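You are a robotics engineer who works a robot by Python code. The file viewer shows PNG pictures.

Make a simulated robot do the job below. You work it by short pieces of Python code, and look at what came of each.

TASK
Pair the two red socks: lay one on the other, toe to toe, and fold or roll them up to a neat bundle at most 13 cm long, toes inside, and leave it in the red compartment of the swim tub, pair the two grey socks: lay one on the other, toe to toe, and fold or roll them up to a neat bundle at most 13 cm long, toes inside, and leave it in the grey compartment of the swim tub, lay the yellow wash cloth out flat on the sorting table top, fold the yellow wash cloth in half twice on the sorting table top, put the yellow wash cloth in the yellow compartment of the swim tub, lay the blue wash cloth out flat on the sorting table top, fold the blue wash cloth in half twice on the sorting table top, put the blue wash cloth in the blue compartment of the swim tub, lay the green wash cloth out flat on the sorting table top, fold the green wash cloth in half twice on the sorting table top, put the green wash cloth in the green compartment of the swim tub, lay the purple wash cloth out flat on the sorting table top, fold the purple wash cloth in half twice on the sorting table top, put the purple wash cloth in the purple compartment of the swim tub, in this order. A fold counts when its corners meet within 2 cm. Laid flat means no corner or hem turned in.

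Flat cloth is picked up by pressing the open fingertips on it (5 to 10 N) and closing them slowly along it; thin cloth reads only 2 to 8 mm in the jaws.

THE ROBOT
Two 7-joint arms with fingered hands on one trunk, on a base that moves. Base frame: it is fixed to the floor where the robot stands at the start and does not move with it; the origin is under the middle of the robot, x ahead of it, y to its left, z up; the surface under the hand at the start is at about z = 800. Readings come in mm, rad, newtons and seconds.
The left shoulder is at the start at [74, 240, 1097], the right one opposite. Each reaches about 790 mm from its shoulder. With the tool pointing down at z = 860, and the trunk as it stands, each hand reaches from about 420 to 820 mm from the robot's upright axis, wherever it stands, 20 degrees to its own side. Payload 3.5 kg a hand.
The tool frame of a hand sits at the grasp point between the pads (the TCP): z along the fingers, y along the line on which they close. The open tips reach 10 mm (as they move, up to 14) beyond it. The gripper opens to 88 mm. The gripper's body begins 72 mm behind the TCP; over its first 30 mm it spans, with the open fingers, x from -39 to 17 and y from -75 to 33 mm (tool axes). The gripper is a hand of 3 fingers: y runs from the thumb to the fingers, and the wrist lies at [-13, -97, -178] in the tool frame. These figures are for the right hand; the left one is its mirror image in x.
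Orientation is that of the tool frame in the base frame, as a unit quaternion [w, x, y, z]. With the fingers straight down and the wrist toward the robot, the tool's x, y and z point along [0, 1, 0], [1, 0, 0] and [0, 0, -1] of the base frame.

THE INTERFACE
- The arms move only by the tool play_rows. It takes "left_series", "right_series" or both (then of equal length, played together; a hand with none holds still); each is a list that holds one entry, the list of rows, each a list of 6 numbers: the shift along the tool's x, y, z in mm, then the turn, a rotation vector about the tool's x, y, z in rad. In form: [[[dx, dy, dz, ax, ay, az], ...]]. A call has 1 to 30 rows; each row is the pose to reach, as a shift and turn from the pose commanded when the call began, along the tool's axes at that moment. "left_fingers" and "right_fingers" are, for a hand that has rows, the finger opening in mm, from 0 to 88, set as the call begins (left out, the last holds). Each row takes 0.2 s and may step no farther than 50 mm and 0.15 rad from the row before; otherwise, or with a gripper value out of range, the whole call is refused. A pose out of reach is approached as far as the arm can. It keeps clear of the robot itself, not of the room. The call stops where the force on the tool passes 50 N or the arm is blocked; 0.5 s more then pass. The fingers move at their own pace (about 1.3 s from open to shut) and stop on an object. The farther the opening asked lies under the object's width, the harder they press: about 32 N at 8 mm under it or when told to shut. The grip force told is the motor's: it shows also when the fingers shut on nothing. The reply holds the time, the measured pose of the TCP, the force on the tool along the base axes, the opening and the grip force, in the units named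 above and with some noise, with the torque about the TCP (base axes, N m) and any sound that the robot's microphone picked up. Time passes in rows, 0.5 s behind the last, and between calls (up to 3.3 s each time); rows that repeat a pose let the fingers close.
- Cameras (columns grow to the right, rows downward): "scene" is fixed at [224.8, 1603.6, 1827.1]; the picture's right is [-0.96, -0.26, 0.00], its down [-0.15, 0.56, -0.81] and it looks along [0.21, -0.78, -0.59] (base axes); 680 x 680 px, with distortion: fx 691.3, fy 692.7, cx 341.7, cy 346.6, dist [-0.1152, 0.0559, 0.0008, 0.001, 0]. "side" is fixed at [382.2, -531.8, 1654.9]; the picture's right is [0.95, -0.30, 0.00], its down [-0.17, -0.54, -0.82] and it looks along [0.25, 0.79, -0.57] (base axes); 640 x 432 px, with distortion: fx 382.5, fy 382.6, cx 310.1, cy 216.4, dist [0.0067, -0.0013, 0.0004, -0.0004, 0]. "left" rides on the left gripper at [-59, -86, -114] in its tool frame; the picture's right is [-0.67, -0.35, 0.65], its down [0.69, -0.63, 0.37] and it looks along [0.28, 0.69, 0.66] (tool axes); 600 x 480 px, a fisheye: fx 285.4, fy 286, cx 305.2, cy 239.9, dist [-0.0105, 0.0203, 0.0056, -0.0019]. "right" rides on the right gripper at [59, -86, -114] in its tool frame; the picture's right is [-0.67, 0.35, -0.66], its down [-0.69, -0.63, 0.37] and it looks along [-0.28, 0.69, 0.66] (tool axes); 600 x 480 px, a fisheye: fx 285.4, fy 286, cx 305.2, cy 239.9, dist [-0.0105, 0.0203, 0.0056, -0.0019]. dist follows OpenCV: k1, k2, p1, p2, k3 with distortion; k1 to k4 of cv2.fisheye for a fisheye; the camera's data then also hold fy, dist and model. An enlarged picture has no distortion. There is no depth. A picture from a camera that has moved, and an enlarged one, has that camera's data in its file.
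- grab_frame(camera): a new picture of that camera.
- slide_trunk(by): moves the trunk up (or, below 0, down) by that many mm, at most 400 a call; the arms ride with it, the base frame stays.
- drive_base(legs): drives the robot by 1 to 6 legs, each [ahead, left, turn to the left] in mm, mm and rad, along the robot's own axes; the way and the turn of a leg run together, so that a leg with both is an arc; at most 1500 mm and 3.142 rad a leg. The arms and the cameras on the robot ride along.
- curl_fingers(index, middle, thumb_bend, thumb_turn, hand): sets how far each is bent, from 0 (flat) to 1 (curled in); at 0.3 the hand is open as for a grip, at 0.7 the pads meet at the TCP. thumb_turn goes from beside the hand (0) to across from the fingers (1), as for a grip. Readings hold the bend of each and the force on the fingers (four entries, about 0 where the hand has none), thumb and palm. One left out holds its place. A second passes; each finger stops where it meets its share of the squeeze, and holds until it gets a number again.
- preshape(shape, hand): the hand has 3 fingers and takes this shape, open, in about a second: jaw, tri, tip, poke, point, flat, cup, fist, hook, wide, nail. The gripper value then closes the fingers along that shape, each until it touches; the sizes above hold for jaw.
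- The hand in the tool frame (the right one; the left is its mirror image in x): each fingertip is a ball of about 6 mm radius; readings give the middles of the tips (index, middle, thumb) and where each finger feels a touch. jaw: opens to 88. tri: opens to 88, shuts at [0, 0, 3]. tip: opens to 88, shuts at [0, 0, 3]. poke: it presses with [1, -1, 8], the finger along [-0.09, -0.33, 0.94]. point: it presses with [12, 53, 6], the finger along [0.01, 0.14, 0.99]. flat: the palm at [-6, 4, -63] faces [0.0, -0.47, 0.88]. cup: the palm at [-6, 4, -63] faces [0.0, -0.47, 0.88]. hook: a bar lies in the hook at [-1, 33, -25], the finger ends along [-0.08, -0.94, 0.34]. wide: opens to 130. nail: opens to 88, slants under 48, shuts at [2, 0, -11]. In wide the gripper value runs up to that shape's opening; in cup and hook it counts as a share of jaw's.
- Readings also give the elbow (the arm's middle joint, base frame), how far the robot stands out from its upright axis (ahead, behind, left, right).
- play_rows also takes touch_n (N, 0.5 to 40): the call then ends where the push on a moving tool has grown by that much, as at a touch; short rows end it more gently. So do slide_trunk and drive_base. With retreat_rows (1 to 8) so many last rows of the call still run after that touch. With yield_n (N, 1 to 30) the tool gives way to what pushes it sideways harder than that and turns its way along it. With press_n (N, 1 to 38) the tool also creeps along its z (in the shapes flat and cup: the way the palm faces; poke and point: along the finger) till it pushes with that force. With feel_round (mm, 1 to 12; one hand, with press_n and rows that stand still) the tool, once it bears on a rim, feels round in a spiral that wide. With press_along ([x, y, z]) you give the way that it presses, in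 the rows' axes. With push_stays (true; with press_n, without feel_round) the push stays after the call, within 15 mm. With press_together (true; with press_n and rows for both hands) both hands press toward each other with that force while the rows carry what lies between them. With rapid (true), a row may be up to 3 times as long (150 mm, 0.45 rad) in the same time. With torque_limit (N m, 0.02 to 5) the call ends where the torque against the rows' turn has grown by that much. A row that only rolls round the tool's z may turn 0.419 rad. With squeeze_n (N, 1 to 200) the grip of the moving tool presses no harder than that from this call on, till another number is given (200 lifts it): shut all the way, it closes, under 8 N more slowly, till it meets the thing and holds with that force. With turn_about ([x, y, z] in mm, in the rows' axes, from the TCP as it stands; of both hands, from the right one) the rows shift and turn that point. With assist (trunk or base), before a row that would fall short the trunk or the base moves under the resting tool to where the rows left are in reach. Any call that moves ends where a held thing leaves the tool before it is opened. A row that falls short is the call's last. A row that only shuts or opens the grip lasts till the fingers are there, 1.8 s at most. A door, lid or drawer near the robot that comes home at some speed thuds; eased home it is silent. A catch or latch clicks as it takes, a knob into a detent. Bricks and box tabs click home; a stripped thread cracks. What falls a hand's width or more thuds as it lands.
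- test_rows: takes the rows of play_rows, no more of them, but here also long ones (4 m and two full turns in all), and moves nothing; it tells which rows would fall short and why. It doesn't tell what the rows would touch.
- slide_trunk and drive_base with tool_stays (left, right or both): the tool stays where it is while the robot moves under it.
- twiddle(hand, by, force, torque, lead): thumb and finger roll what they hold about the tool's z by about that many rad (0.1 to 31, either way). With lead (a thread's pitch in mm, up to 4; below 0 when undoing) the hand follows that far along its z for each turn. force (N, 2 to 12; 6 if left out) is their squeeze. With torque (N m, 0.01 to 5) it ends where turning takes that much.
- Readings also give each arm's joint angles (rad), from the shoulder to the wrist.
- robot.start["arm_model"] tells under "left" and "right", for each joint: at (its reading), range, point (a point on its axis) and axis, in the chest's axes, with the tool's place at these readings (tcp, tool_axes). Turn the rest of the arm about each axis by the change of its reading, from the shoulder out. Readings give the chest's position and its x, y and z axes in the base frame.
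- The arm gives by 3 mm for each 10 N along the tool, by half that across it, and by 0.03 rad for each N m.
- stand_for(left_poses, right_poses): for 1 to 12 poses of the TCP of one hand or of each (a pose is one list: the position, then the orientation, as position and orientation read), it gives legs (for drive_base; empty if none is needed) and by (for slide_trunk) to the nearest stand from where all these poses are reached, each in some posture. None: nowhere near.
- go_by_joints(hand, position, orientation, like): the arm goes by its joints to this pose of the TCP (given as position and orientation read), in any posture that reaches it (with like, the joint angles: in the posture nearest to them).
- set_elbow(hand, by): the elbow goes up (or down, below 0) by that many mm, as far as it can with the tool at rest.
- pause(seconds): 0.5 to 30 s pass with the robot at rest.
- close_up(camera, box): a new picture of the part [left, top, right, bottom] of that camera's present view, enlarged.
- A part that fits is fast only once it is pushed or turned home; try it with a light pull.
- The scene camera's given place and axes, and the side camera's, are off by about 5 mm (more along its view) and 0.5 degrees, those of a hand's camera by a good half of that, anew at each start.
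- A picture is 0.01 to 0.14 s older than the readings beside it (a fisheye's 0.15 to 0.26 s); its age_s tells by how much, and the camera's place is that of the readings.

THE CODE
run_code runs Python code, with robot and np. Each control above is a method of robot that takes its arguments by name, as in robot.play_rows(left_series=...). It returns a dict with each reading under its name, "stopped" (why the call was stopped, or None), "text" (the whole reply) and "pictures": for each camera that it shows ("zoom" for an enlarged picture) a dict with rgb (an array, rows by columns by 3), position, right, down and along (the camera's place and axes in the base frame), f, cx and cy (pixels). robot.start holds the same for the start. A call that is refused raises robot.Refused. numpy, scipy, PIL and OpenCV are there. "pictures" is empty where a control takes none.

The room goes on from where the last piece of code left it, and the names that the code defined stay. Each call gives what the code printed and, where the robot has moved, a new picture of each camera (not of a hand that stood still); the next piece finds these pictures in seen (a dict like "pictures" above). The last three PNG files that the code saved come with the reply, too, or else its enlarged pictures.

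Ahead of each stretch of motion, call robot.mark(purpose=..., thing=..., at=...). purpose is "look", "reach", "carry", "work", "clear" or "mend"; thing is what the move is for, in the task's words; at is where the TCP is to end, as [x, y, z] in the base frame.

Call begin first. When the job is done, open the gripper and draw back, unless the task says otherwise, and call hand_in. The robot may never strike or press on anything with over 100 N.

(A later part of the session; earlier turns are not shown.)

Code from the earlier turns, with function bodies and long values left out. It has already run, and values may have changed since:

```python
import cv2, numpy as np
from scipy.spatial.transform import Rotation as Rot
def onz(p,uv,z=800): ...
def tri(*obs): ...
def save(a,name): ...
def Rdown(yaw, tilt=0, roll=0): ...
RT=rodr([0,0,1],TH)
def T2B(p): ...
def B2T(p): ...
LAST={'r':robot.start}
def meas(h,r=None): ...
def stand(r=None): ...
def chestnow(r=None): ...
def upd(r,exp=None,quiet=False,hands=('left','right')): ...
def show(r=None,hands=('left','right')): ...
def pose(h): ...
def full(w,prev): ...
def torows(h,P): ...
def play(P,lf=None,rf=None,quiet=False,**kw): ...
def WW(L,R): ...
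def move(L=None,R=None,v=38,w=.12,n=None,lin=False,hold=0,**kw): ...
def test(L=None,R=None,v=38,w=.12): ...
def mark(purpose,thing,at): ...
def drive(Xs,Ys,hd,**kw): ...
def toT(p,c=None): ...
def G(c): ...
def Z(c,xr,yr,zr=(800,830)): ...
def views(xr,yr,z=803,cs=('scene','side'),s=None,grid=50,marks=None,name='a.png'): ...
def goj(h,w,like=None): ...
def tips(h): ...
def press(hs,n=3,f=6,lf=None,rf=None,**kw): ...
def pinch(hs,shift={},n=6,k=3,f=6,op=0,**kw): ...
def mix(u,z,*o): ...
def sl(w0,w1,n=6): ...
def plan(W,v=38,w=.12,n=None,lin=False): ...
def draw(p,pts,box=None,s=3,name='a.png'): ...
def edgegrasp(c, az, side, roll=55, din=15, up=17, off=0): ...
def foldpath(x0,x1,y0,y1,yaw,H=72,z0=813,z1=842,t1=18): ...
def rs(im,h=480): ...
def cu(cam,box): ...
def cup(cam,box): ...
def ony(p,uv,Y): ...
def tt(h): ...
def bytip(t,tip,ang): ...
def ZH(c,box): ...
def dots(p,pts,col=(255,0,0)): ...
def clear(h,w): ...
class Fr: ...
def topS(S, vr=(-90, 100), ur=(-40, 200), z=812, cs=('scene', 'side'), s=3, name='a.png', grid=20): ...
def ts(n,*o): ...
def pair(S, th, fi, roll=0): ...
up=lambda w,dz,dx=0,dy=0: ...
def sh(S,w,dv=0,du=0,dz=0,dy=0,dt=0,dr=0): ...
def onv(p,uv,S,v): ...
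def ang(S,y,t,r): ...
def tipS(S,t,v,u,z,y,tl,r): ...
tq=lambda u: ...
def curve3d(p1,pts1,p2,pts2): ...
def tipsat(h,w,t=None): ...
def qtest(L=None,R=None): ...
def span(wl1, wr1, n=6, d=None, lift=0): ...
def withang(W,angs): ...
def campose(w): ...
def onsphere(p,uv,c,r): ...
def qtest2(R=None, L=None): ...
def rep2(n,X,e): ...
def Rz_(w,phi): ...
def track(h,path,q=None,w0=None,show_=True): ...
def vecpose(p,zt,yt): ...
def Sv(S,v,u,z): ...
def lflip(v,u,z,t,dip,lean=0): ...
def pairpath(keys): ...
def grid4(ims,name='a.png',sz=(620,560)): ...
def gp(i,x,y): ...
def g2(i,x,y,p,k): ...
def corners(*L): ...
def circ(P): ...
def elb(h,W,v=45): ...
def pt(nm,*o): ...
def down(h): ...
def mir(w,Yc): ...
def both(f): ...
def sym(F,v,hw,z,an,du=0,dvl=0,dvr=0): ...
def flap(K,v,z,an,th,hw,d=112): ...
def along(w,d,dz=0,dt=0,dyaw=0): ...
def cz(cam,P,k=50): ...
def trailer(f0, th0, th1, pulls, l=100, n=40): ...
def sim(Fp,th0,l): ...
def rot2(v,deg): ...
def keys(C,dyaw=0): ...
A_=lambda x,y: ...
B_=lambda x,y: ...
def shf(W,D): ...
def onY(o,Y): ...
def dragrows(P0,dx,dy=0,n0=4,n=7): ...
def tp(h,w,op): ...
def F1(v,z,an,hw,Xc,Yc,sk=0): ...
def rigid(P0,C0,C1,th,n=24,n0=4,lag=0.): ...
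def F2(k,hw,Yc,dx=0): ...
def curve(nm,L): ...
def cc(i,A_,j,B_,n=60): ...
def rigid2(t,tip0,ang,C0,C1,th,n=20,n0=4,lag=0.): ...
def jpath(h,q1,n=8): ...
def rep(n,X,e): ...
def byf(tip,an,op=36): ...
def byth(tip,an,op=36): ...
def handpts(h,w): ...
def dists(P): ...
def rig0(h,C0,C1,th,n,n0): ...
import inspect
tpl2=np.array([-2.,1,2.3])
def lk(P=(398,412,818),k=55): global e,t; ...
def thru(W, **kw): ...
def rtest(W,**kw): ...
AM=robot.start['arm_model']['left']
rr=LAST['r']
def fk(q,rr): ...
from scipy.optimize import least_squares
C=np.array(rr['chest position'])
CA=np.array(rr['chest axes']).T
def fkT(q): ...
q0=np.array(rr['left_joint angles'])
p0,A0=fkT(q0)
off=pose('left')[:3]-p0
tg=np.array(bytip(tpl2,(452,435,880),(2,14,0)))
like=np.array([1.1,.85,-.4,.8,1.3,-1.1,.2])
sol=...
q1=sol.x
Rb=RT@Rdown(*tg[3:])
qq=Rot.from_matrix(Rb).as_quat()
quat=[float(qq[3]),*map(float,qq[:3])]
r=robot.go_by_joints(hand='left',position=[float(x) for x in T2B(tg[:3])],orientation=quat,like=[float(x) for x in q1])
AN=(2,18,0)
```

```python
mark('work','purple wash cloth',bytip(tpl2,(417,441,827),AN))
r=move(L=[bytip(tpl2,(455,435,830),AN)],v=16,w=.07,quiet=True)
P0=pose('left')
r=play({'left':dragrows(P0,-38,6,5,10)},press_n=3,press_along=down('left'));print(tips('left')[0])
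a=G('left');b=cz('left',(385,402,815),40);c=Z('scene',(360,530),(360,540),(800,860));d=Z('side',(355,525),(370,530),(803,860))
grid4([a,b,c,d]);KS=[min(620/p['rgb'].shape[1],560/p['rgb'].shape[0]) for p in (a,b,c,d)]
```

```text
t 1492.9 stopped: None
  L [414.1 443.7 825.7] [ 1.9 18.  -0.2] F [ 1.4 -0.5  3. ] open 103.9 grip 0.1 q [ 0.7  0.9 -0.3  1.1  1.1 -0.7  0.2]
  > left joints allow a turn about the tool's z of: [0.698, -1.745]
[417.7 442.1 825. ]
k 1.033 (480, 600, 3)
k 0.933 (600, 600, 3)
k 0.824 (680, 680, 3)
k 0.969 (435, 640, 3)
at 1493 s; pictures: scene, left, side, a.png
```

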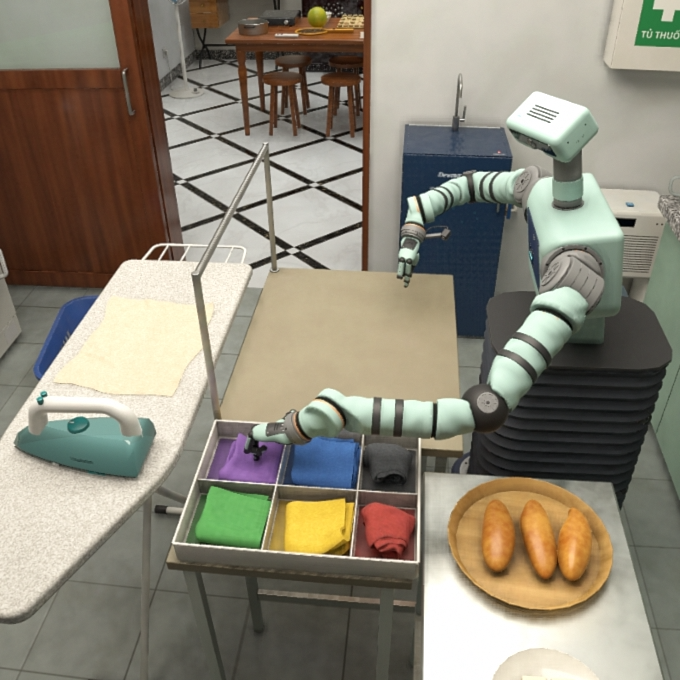

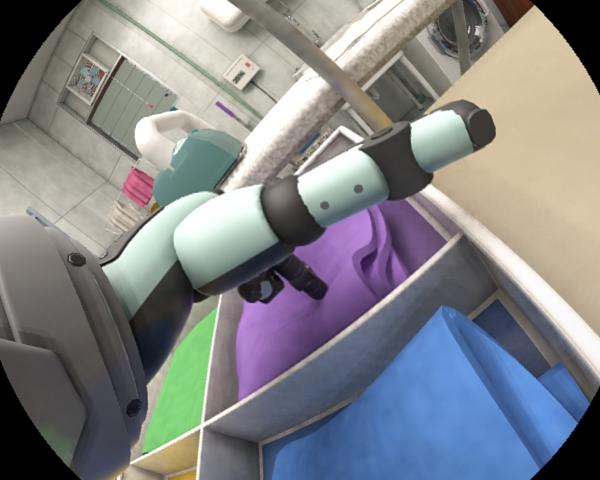

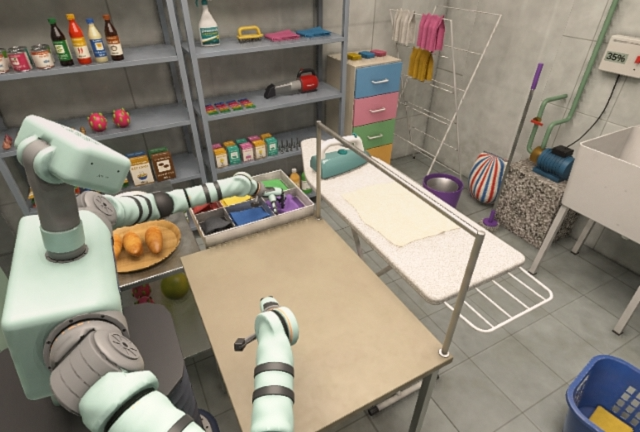

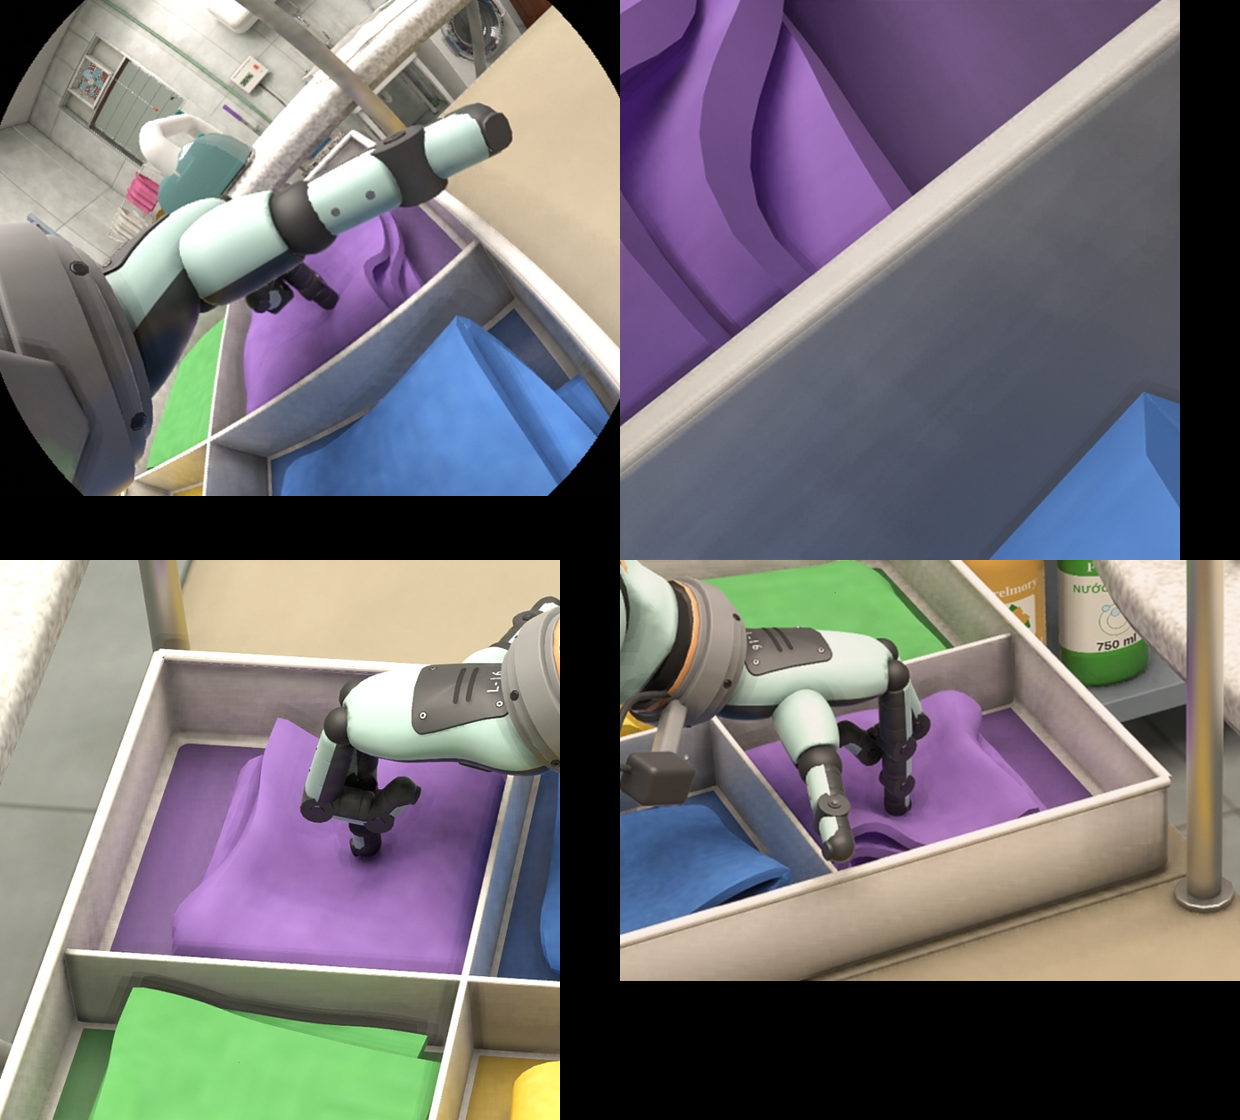

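```python
mark('clear','purple wash cloth',bytip(tpl2,(438,420,868),(0,4,0)))
W=[bytip(tpl2,(417,442,838),AN),bytip(tpl2,(420,438,856),(2,13,0)),bytip(tpl2,(438,420,870),(0,2,0))]
r=thru(W,v=10,w=.07);print(tips('left')[0])
def meas4(P=(378,402,812)):
    global a,b,c,d,KS
    a=G('left');b=cz('left',P,32);c=Z('scene',(360,530),(360,540),(800,860));d=Z('scene',(P[0]-22,P[0]+35),(P[1]-25,P[1]+25),(803,830))
    grid4([a,b,c,d]);KS=[min(620/p['rgb'].shape[1],560/p['rgb'].shape[0]) for p in (a,b,c,d)]
meas4()
```

```text
t 1494.2 stopped: stopped in row 5 (left hand): the held thing left the tool; the commanded pose is now the measured one
  L [416.1 443.  844.6] [ 2.2 17.  -0.1] F [ 0.5 -0.1 -0.5] open 102.9 grip 0.1 q [ 0.8  0.9 -0.3  1.1  1.1 -0.8  0.3]
  > left joints allow a turn about the tool's z of: [0.698, -1.745] | stopped in row 5 (left hand): the held thing left the tool; the commanded pose is now the measured one
t 1495.8 stopped: None
  L [437.9 419.7 871.7] [-0.3  2.1 -0.2] F [-0.2  0.5  0. ] open 102.9 grip 0.2 q [ 1.1  0.9 -0.4  0.8  1.3 -1.2  0.2]
  > left joints allow a turn about the tool's z of: [0.349, -1.222]
[439.5 417.7 869.3]
k 1.033 (480, 600, 3)
k 0.933 (600, 600, 3)
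k 0.824 (680, 680, 3)
k 0.824 (680, 680, 3)
at 1496 s; pictures: scene, left, side, a.png
```

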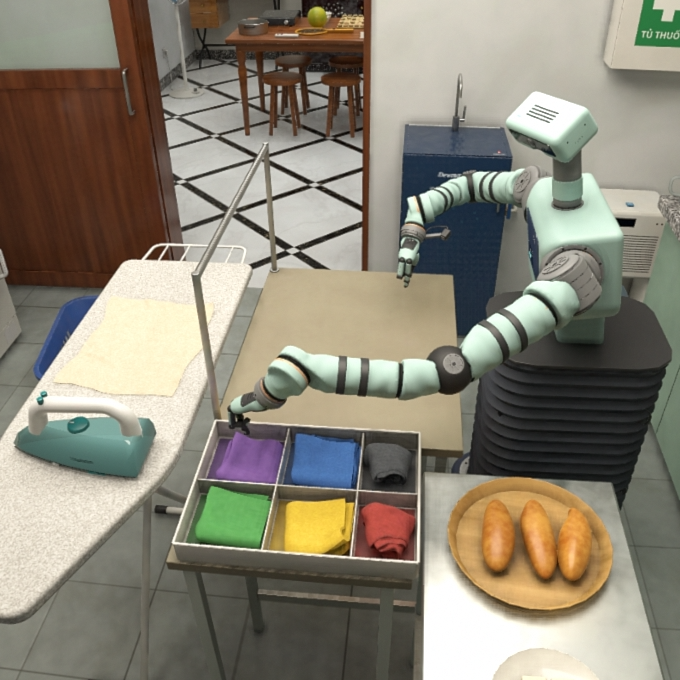

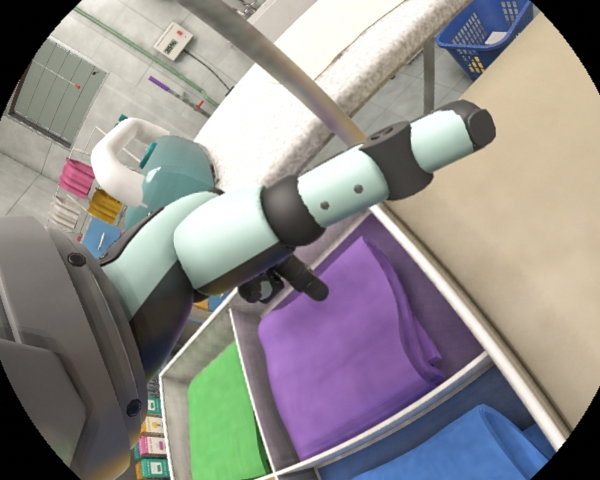

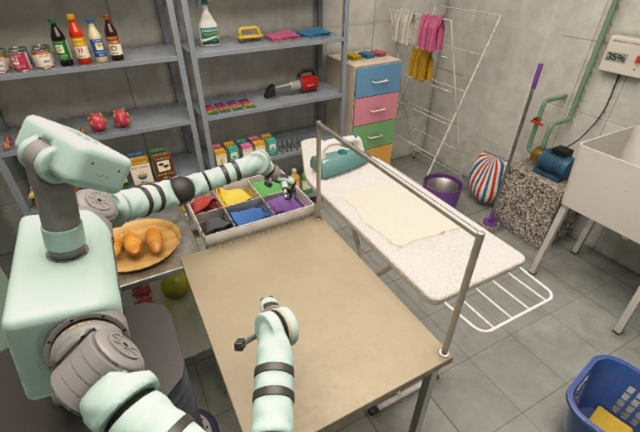

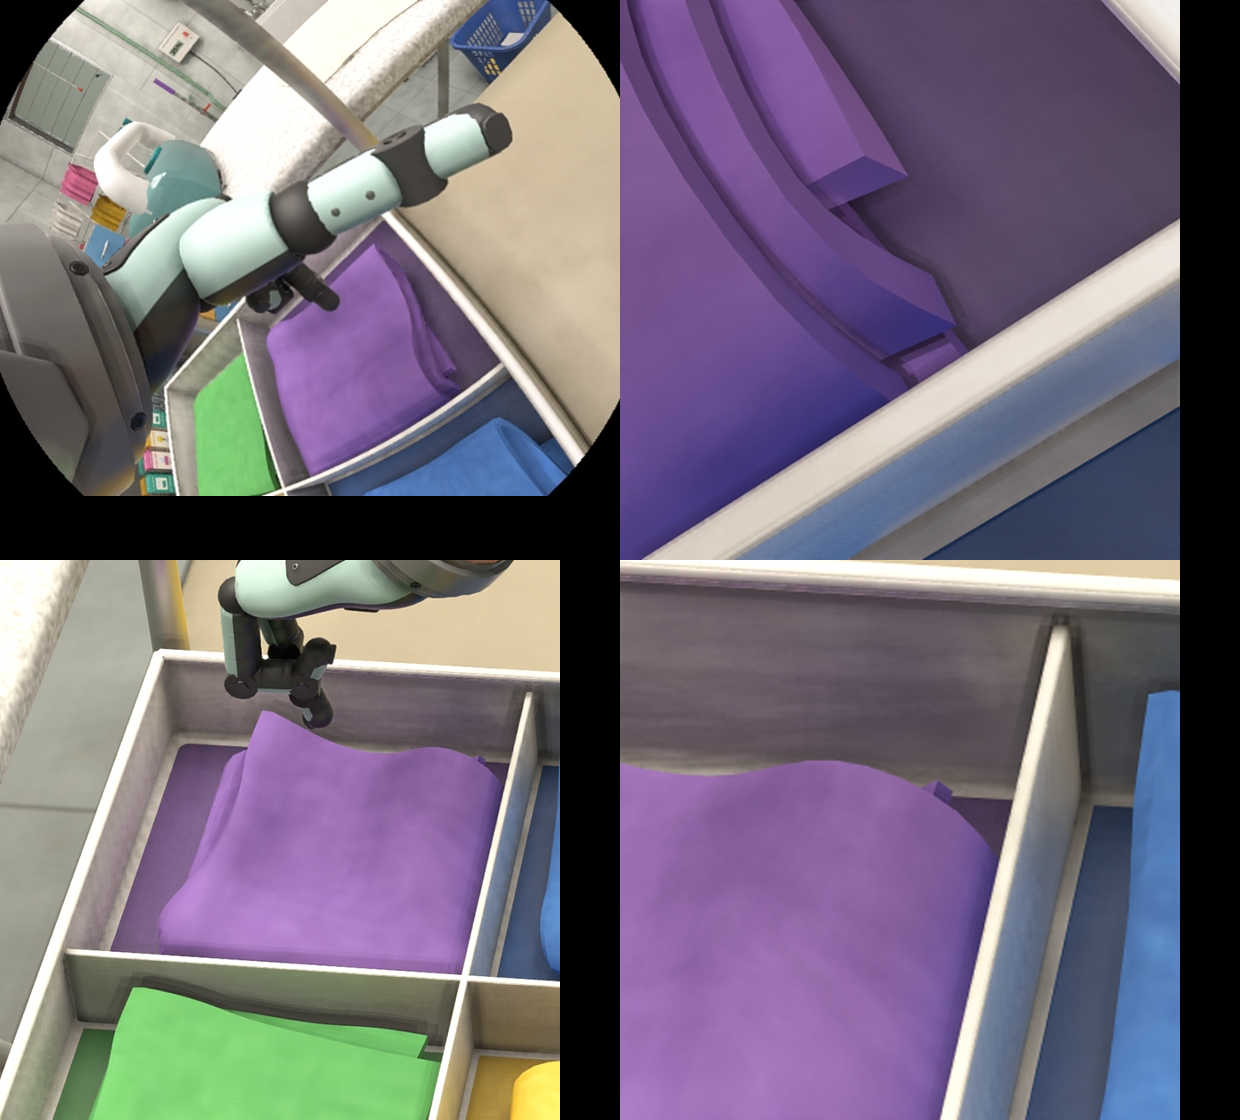

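```python
T2=pt('T2',gp(1,862,155),gp(3,938,782));pt('T2b',gp(1,907,175),gp(3,952,792))
for z in (808,812,816,820): print(z,'T3',onz(*gp(1,953,326),z).round(1),'T4edge',onz(*gp(1,900,395),z).round(1),'T1edge',onz(*gp(1,965,352),z).round(1))
print(b['position'],onz(*gp(1,900,395),839))
for w in [bytip(tpl2,(450,410,900),(0,-6,0)),bytip(tpl2,(440,400,890),(20,-4,0)),bytip(tpl2,(440,405,890),(25,0,0))]:
    print(clear('left',w)[-1].round(),rtest([w]))
```

```text
T2 [381. 395. 825.] [0.4, 0.4]
T2b [379. 394. 821.] [0.2, 0.2]
808 T3 [371.1 401.2 808. ] T4edge [369.  408.7 808. ] T1edge [369.1 401.7 808. ]
812 T3 [370.5 400.3 812. ] T4edge [368.5 407.7 812. ] T1edge [368.6 400.8 812. ]
816 T3 [370.  399.4 816. ] T4edge [368.  406.6 816. ] T1edge [368.1 399.9 816. ]
820 T3 [369.4 398.5 820. ] T4edge [367.5 405.5 820. ] T1edge [367.6 399.  820. ]
[346.8 361.8 983.1] [365.1 400.4 839. ]
[ 376.  353. 1025.] every row is in reach
[ 386.  320. 1012.] every row is in reach
[ 385.  317. 1006.] every row is in reach
at 1496 s; pictures: scene, side
```

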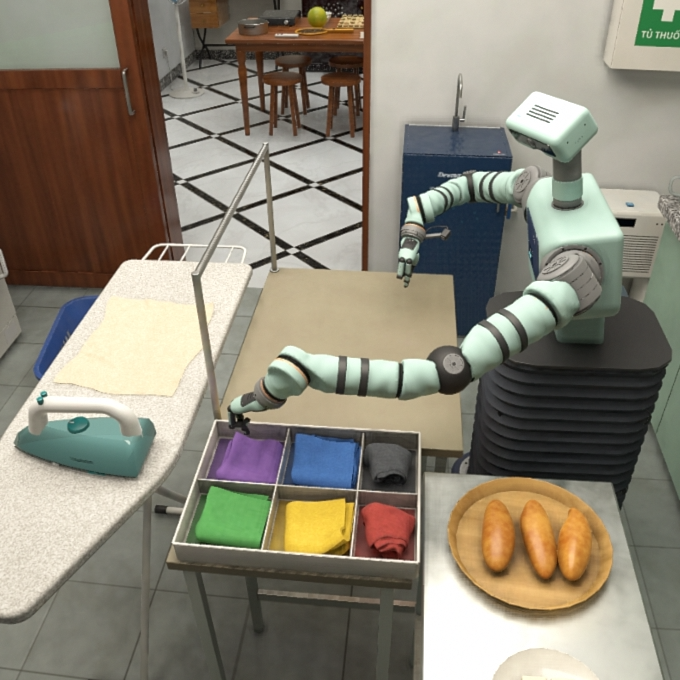

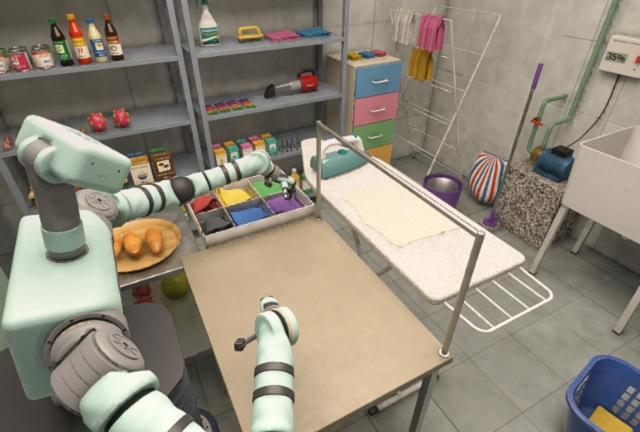

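```python
w=bytip(tpl2,(440,392,874),(24,2,0));print(rtest([w]),clear('left',w)[-1].round())
b_old=b
mark('look','purple wash cloth',w)
r=move(L=[w],v=14,w=.09);print(tips('left'))
meas4((382,400,815))
e=cz('left',(430,400,820),75);save(np.clip((e['rgb']/255.)**.7*255,0,255).astype(np.uint8),'b.png')
```

```text
every row is in reach [380. 303. 987.]
t 1497.5 stopped: None
  L [437.7 394.8 878.5] [23.7  2.2 -0.1] F [-0.2 -0.1  0.6] open 102.9 grip 0.0 q [ 1.1  0.8 -0.5  1.   1.  -1.4  1. ]
  > left joints allow a turn about the tool's z of: [0.873, -0.873]
[[439.9 393.6 876.1]
 [430.3 400.4 918.4]
 [429.8 296.1 941.1]]
k 1.033 (480, 600, 3)
k 0.933 (600, 600, 3)
k 0.824 (680, 680, 3)
k 0.824 (680, 680, 3)
at 1498 s; pictures: scene, left, side, a.png, b.png
```

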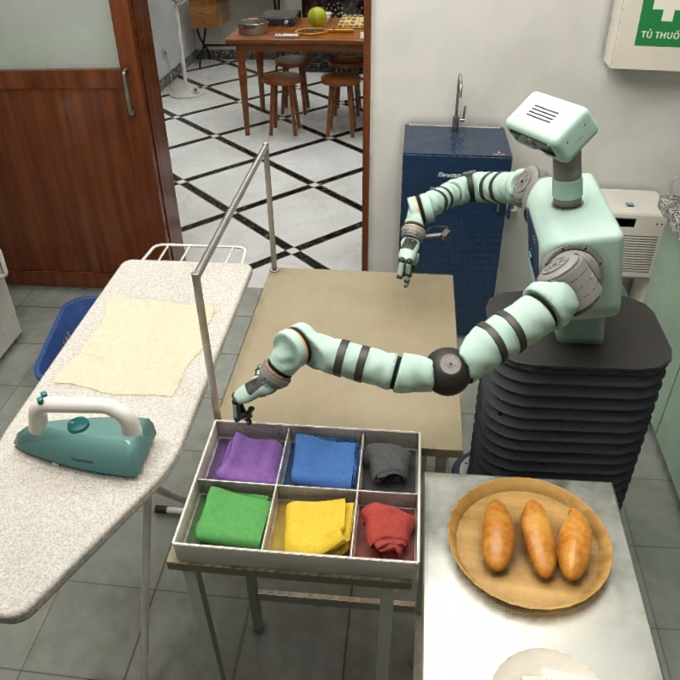

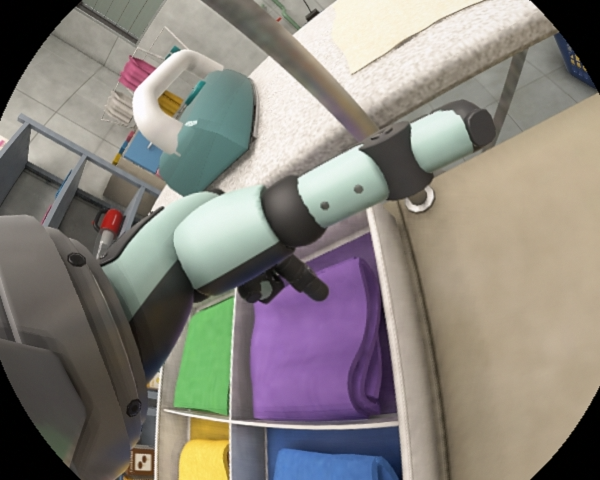

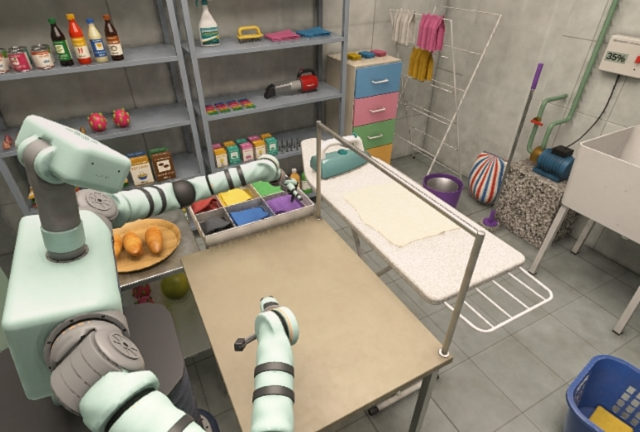

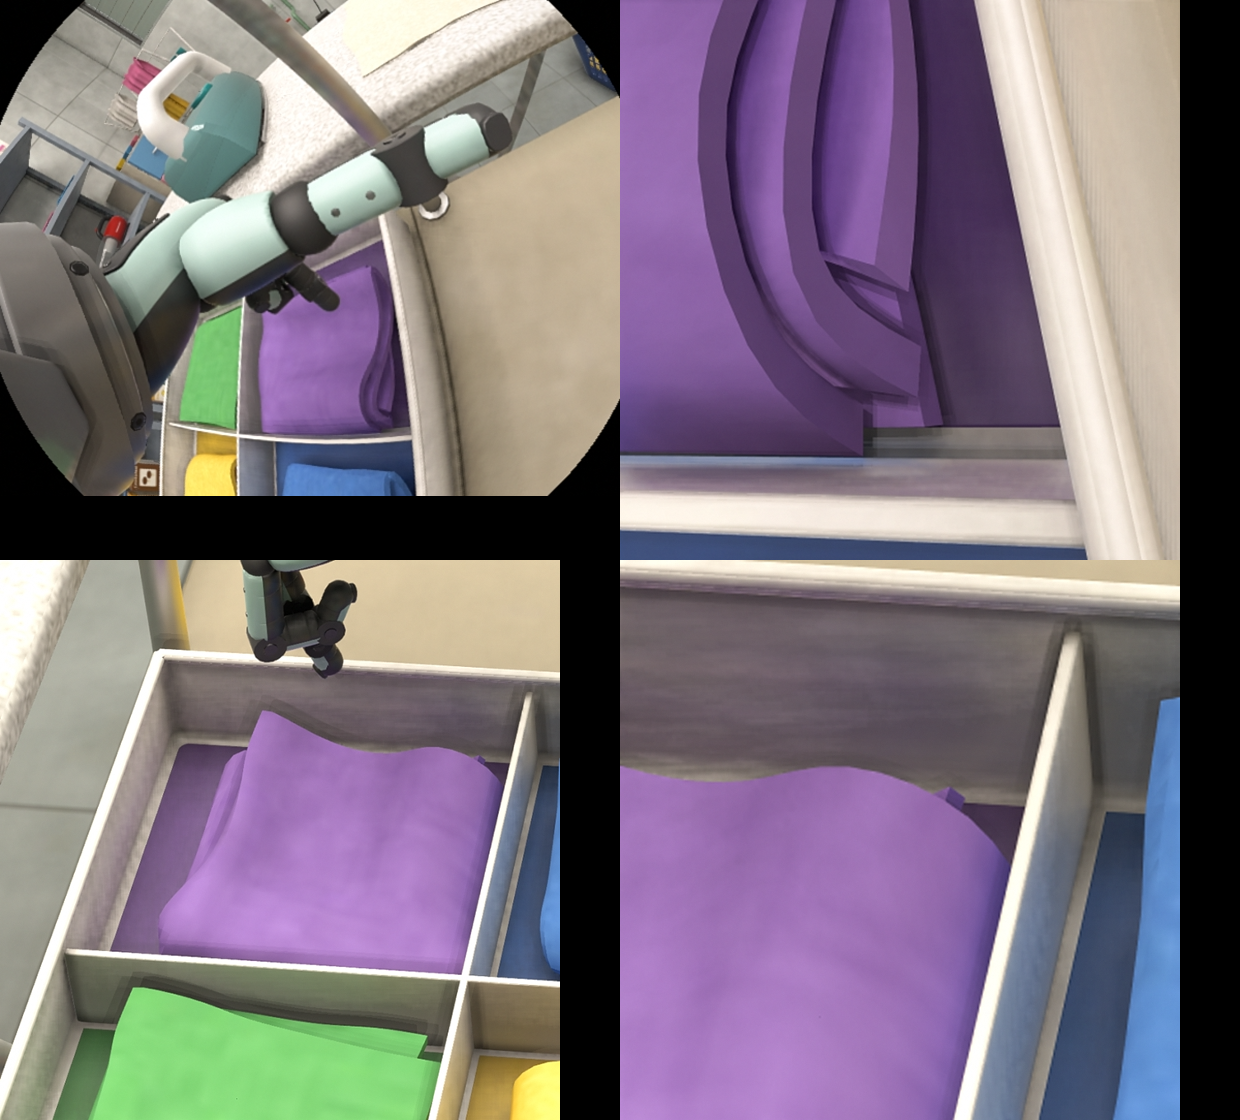

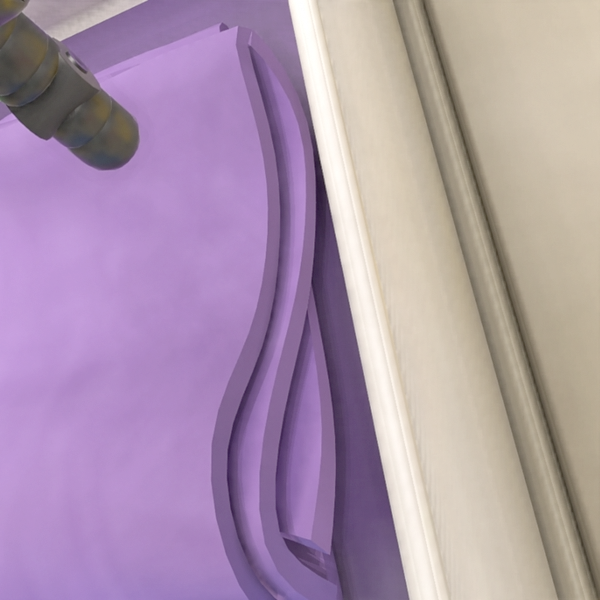

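```python
go=lambda x,y:(b_old,((x-620)/0.9333,y/0.9333))
T2t=pt('T2t',go(862,155),gp(1,877,262));T2b=pt('T2b',go(907,175),gp(1,908,292))
T3t=pt('T3t',go(953,326),gp(1,920,398));pt('T3b',go(934,275),gp(1,920,345))
pt('T4edge',go(890,399),gp(1,850,442));pt('T4 inner',go(905,375),gp(1,863,412))
for z in (803,807.5): print('T1',onz(*gp(1,942,425),z).round(1),onz(*gp(1,923,425),z).round(1))
for z in (810,814,818): print('T4',onz(*gp(1,863,455),z).round(1))
print('arch T4',onY(gp(1,700,130),407).round(),'T3',onY(gp(1,785,160),400).round(),'T2',onY(gp(1,890,130),395).round(),'T1',onY(gp(1,897,288),402).round())
print('flapFR',tri((e,(238,28)),gp(2,263,712))[0].round(),'baseFR',tri((e,(222,24)),gp(2,240,753))[0].round())
```

```text
T2t [381. 395. 827.] [0.1, 0.1]
T2b [379. 393. 824.] [0.1, 0.1]
T3t [370. 400. 812.] [0.3, 0.3]
T3b [374. 399. 812.] [0.1, 0.1]
T4edge [367. 407. 816.] [0.9, 0.9]
T4 inner [369. 406. 814.] [0.2, 0.2]
T1 [367.3 402.8 803. ] [367.3 405.  803. ]
T1 [367.6 400.5 807.5] [367.5 402.6 807.5]
T4 [365.1 408.4 810. ]
T4 [365.4 406.1 814. ]
T4 [365.8 403.8 818. ]
arch T4 [393. 407. 836.] T3 [390. 400. 832.] T2 [393. 395. 819.] T1 [379. 402. 810.]
flapFR [472. 389. 836.] baseFR [482. 400. 823.]
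at 1498 s; pictures: none, as the robot has not moved
```

```python
print('T3 edge');
for uv in [(252,38),(275,70),(295,115),(308,170),(310,230),(302,300),(285,370)]: print(uv,[onY((e,uv),Y).round().tolist() for Y in (388,391,394)])
print('T4 edge')
for uv in [(243,45),(255,100),(268,170),(272,240),(262,320)]: print(uv,[onY((e,uv),Y).round().tolist() for Y in (392,396,400)])
f=cz('left',(465,392,826),26);t=Z('scene',(440,500),(380,440),(810,845));grid4([np.clip((f['rgb']/255.)**.7*255,0,255).astype(np.uint8),t],'b.png')
for uv in [(380,100),(395,250),(415,400)]: print('rim',onz(e,(uv[0]-75,uv[1]),846).round())
for an in [(0,25,-12),(5,25,-8)]: print(rtest([bytip(tpl2,(460,380,860),an),bytip(tpl2,(460,379,826),an),bytip(tpl2,(460,394,830),an),bytip(tpl2,(482,396,842),an),bytip(tpl2,(484,392,828),an)]))
```

```text
T3 edge
(252, 38) [[471.0, 388.0, 833.0], [475.0, 391.0, 827.0], [478.0, 394.0, 822.0]]
(275, 70) [[467.0, 388.0, 825.0], [470.0, 391.0, 819.0], [473.0, 394.0, 813.0]]
(295, 115) [[458.0, 388.0, 819.0], [461.0, 391.0, 813.0], [464.0, 394.0, 807.0]]
(308, 170) [[446.0, 388.0, 818.0], [449.0, 391.0, 811.0], [451.0, 394.0, 805.0]]
(310, 230) [[433.0, 388.0, 821.0], [435.0, 391.0, 815.0], [437.0, 394.0, 809.0]]
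(302, 300) [[418.0, 388.0, 830.0], [420.0, 391.0, 824.0], [421.0, 394.0, 818.0]]
(285, 370) [[405.0, 388.0, 840.0], [406.0, 391.0, 834.0], [407.0, 394.0, 829.0]]
T4 edge
(243, 45) [[472.0, 392.0, 830.0], [477.0, 396.0, 823.0], [481.0, 400.0, 815.0]]
(255, 100) [[460.0, 392.0, 828.0], [464.0, 396.0, 821.0], [467.0, 400.0, 813.0]]
(268, 170) [[445.0, 392.0, 827.0], [448.0, 396.0, 820.0], [451.0, 400.0, 812.0]]
(272, 240) [[430.0, 392.0, 830.0], [432.0, 396.0, 823.0], [435.0, 400.0, 815.0]]
(262, 320) [[414.0, 392.0, 838.0], [416.0, 396.0, 831.0], [417.0, 400.0, 824.0]]
k 0.933 (600, 600, 3)
k 0.824 (680, 680, 3)
rim [448. 373. 846.]
rim [421. 375. 846.]
rim [399. 376. 846.]
every row is in reach
every row is in reach
at 1498 s; pictures: scene, side, b.png
```

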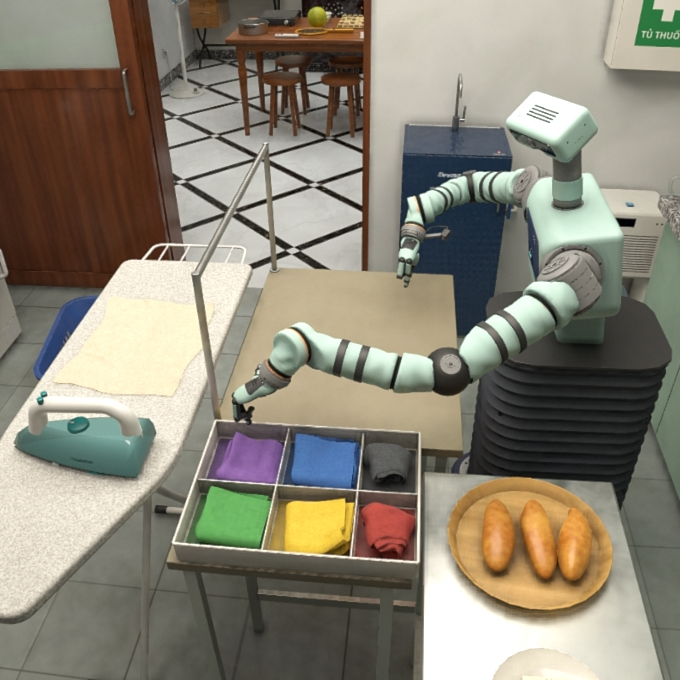

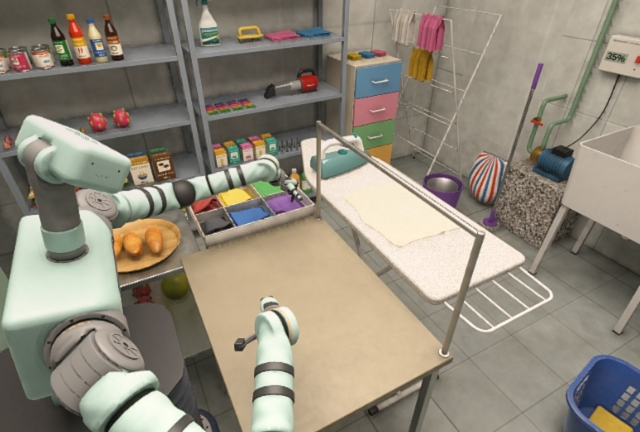

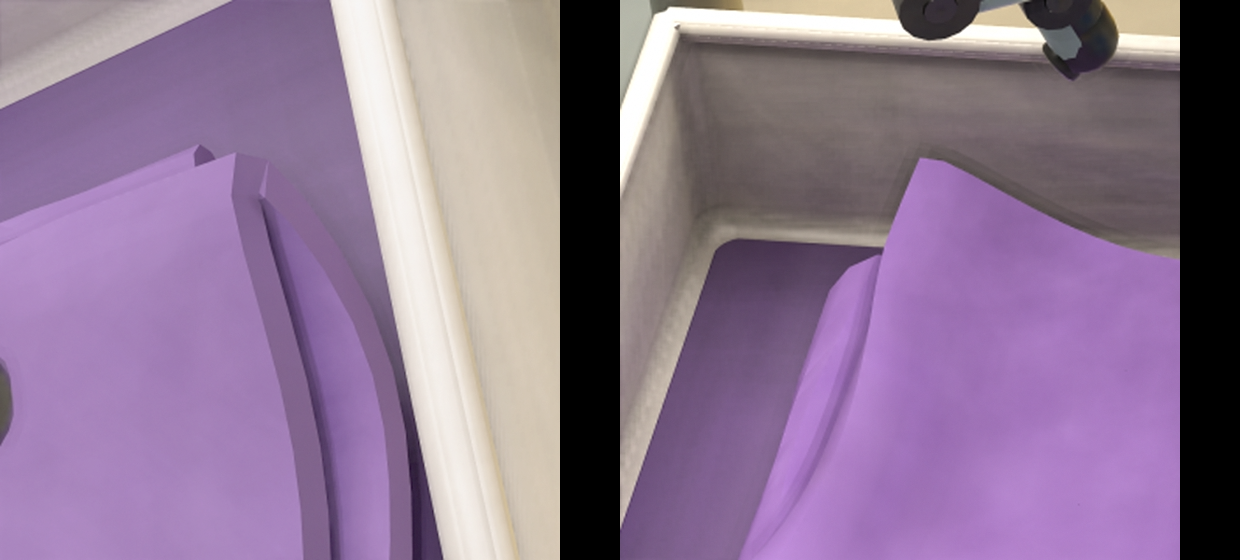

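```python
AN=(-4,6,8)
W=[bytip(tpl2,(402,391,866),(8,4,4)),bytip(tpl2,(386,391,850),AN),bytip(tpl2,(385.5,391,839),AN)]
print(rtest(W+[bytip(tpl2,(383,391,820),AN)]),(Rdown(*AN)@[0.09,-0.33,0.94]).round(2))
mark('work','purple wash cloth',bytip(tpl2,(383,391,822),AN))
r=move(L=W,v=14,w=.09);print(tips('left'))
a=G('left');b=cz('left',(383,396,826),30);c=Z('scene',(360,420),(375,425),(810,860));d=Z('side',(360,420),(380,420),(815,870))
grid4([a,b,c,d]);KS=[min(620/p['rgb'].shape[1],560/p['rgb'].shape[0]) for p in (a,b,c,d)]
```

```text
every row is in reach [-0.2  0.2 -0.9]
t 1499.4 stopped: None
  L [385.1 393.7 842.3] [-4.   6.2  8.1] F [ 0.4 -1.  -1. ] open 102.9 grip 0.0 q [ 0.8  1.  -0.4  1.3  1.1 -1.1  0.5]
  > left joints allow a turn about the tool's z of: [1.047, -1.92]
[[386.8 391.9 839.7]
 [377.9 396.4 882.6]
 [328.8 301.9 888.4]]
k 1.033 (480, 600, 3)
k 0.933 (600, 600, 3)
k 0.824 (680, 680, 3)
k 0.969 (435, 640, 3)
at 1499 s; pictures: scene, left, side, a.png
```

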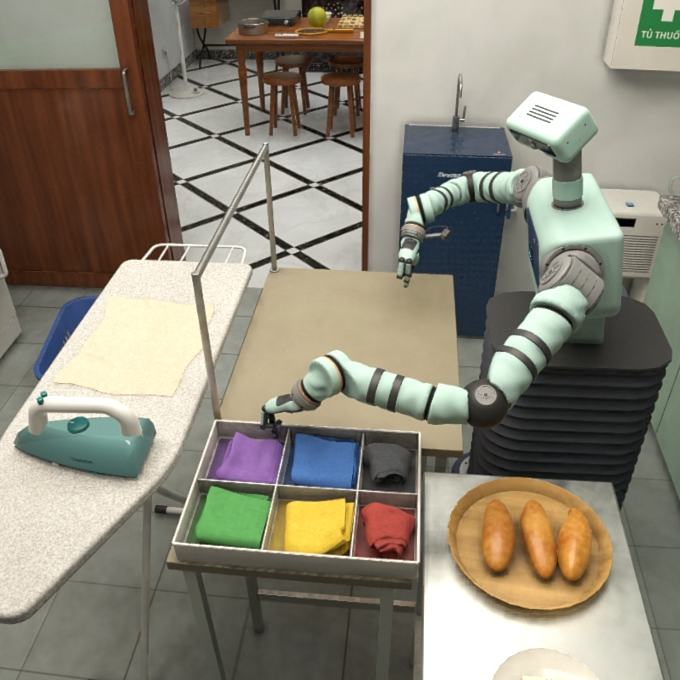

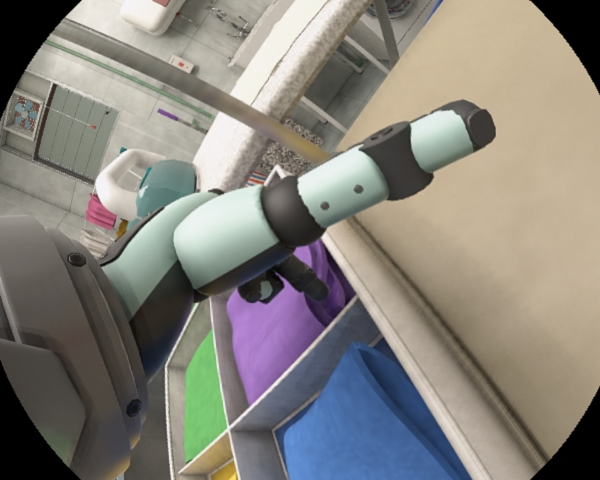

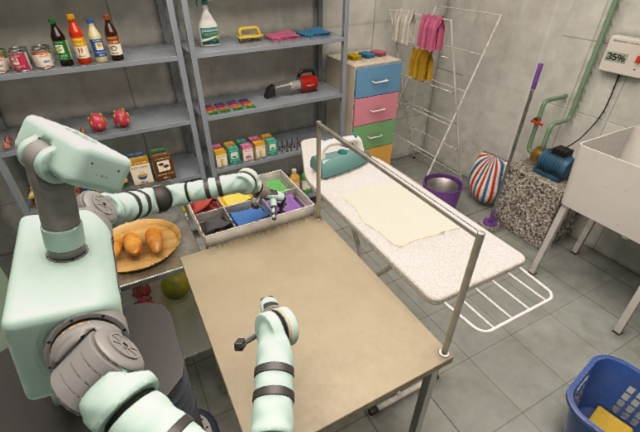

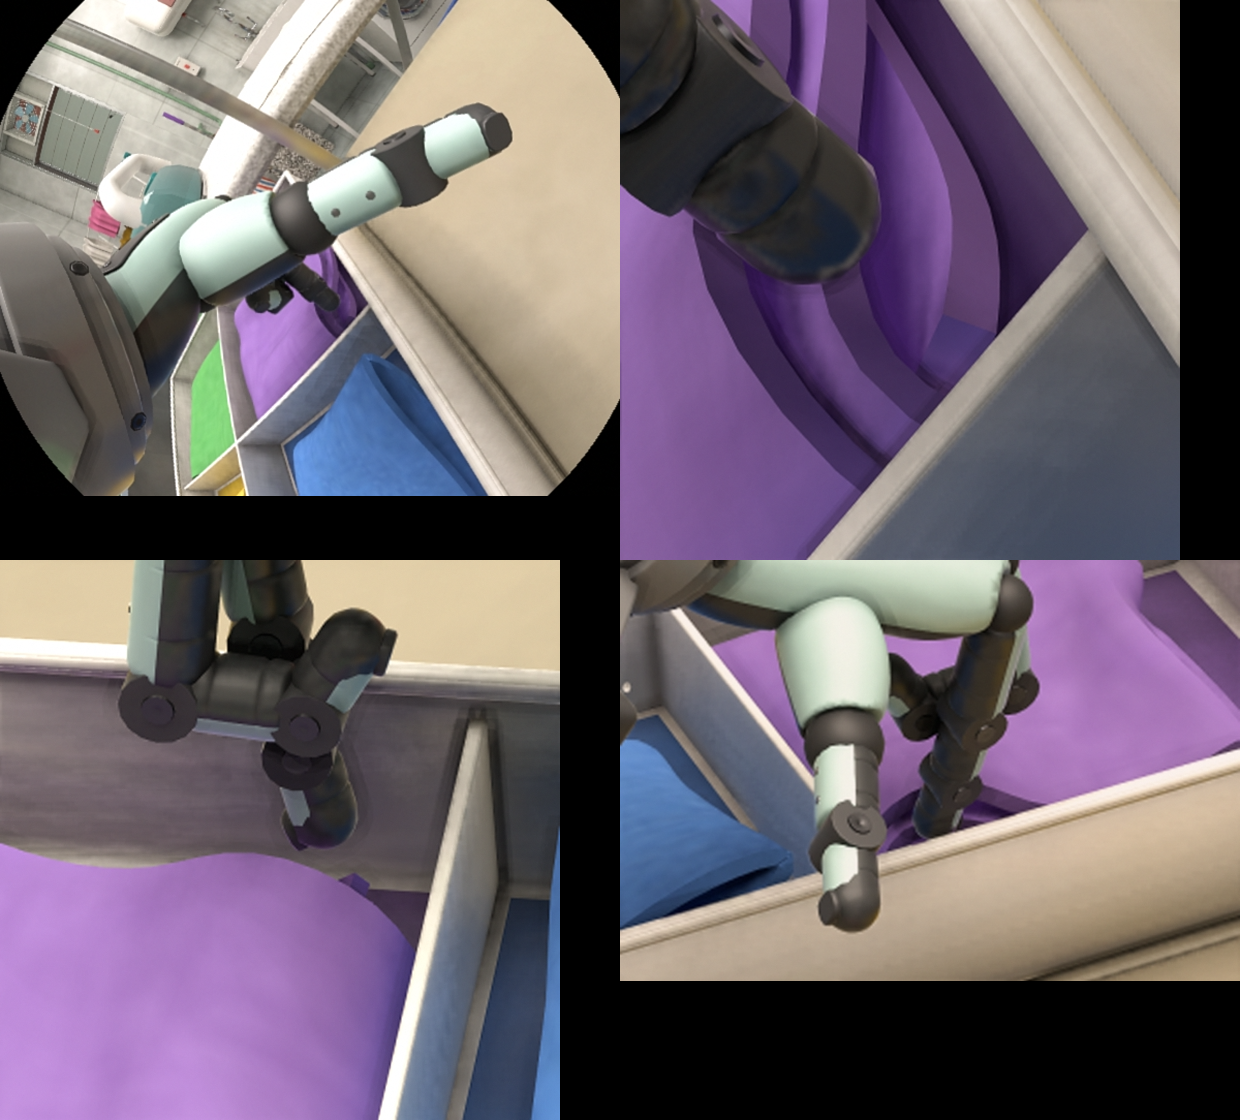

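```python
pt('ball',gp(1,815,216),gp(2,322,815));pt('ball3',gp(1,815,216),gp(3,936,818));pt('T2',gp(1,945,315),gp(2,353,873))
for uv in [(950,250),(945,190),(915,110)]: print('T2edge',onY(gp(1,*uv),394.5).round(1))
for uv in [(820,285),(850,360),(815,130)]: print('T3edge',onY(gp(1,*uv),400).round(1))
```

```text
ball [385. 394. 836.] [1.2, 1.2]
ball3 [387. 396. 834.] [0.7, 0.7]
T2 [380. 395. 824.] [1.5, 1.5]
T2edge [385.9 394.5 820. ]
T2edge [394.4 394.5 815.8]
T2edge [405.8 394.5 813.2]
T3edge [384.2 400.  830.4]
T3edge [376.3 400.  831.2]
T3edge [406.2 400.  820.7]
at 1499 s; pictures: none, as the robot has not moved
```

```python
P0=pose('left')
r=move(L=[tuple(P0+[-1,-1.8,-5,0,0,0]),tuple(P0+[-2,-1.2,-11,0,0,0]),tuple(P0+[-4,0,-18,0,0,0])],n=8);print(tips('left')[0])
a=G('left');b=cz('left',(383,396,818),30);c=Z('scene',(360,420),(375,425),(810,860));d=Z('side',(360,420),(380,420),(815,870))
grid4([a,b,c,d]);KS=[min(620/p['rgb'].shape[1],560/p['rgb'].shape[0]) for p in (a,b,c,d)]
```

```text
t 1501.2 stopped: None
  L [380.3 392.2 823.1] [-4.   6.2  8.1] F [-0.6  0.2  0.4] open 102.8 grip 0.0 q [ 0.8  1.  -0.4  1.3  1.1 -1.1  0.5]
  > left joints allow a turn about the tool's z of: [1.047, -1.92]
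[382.  390.4 820.5]
k 1.033 (480, 600, 3)
k 0.933 (600, 600, 3)
k 0.824 (680, 680, 3)
k 0.969 (435, 640, 3)
at 1501 s; pictures: scene, left, side, a.png
```

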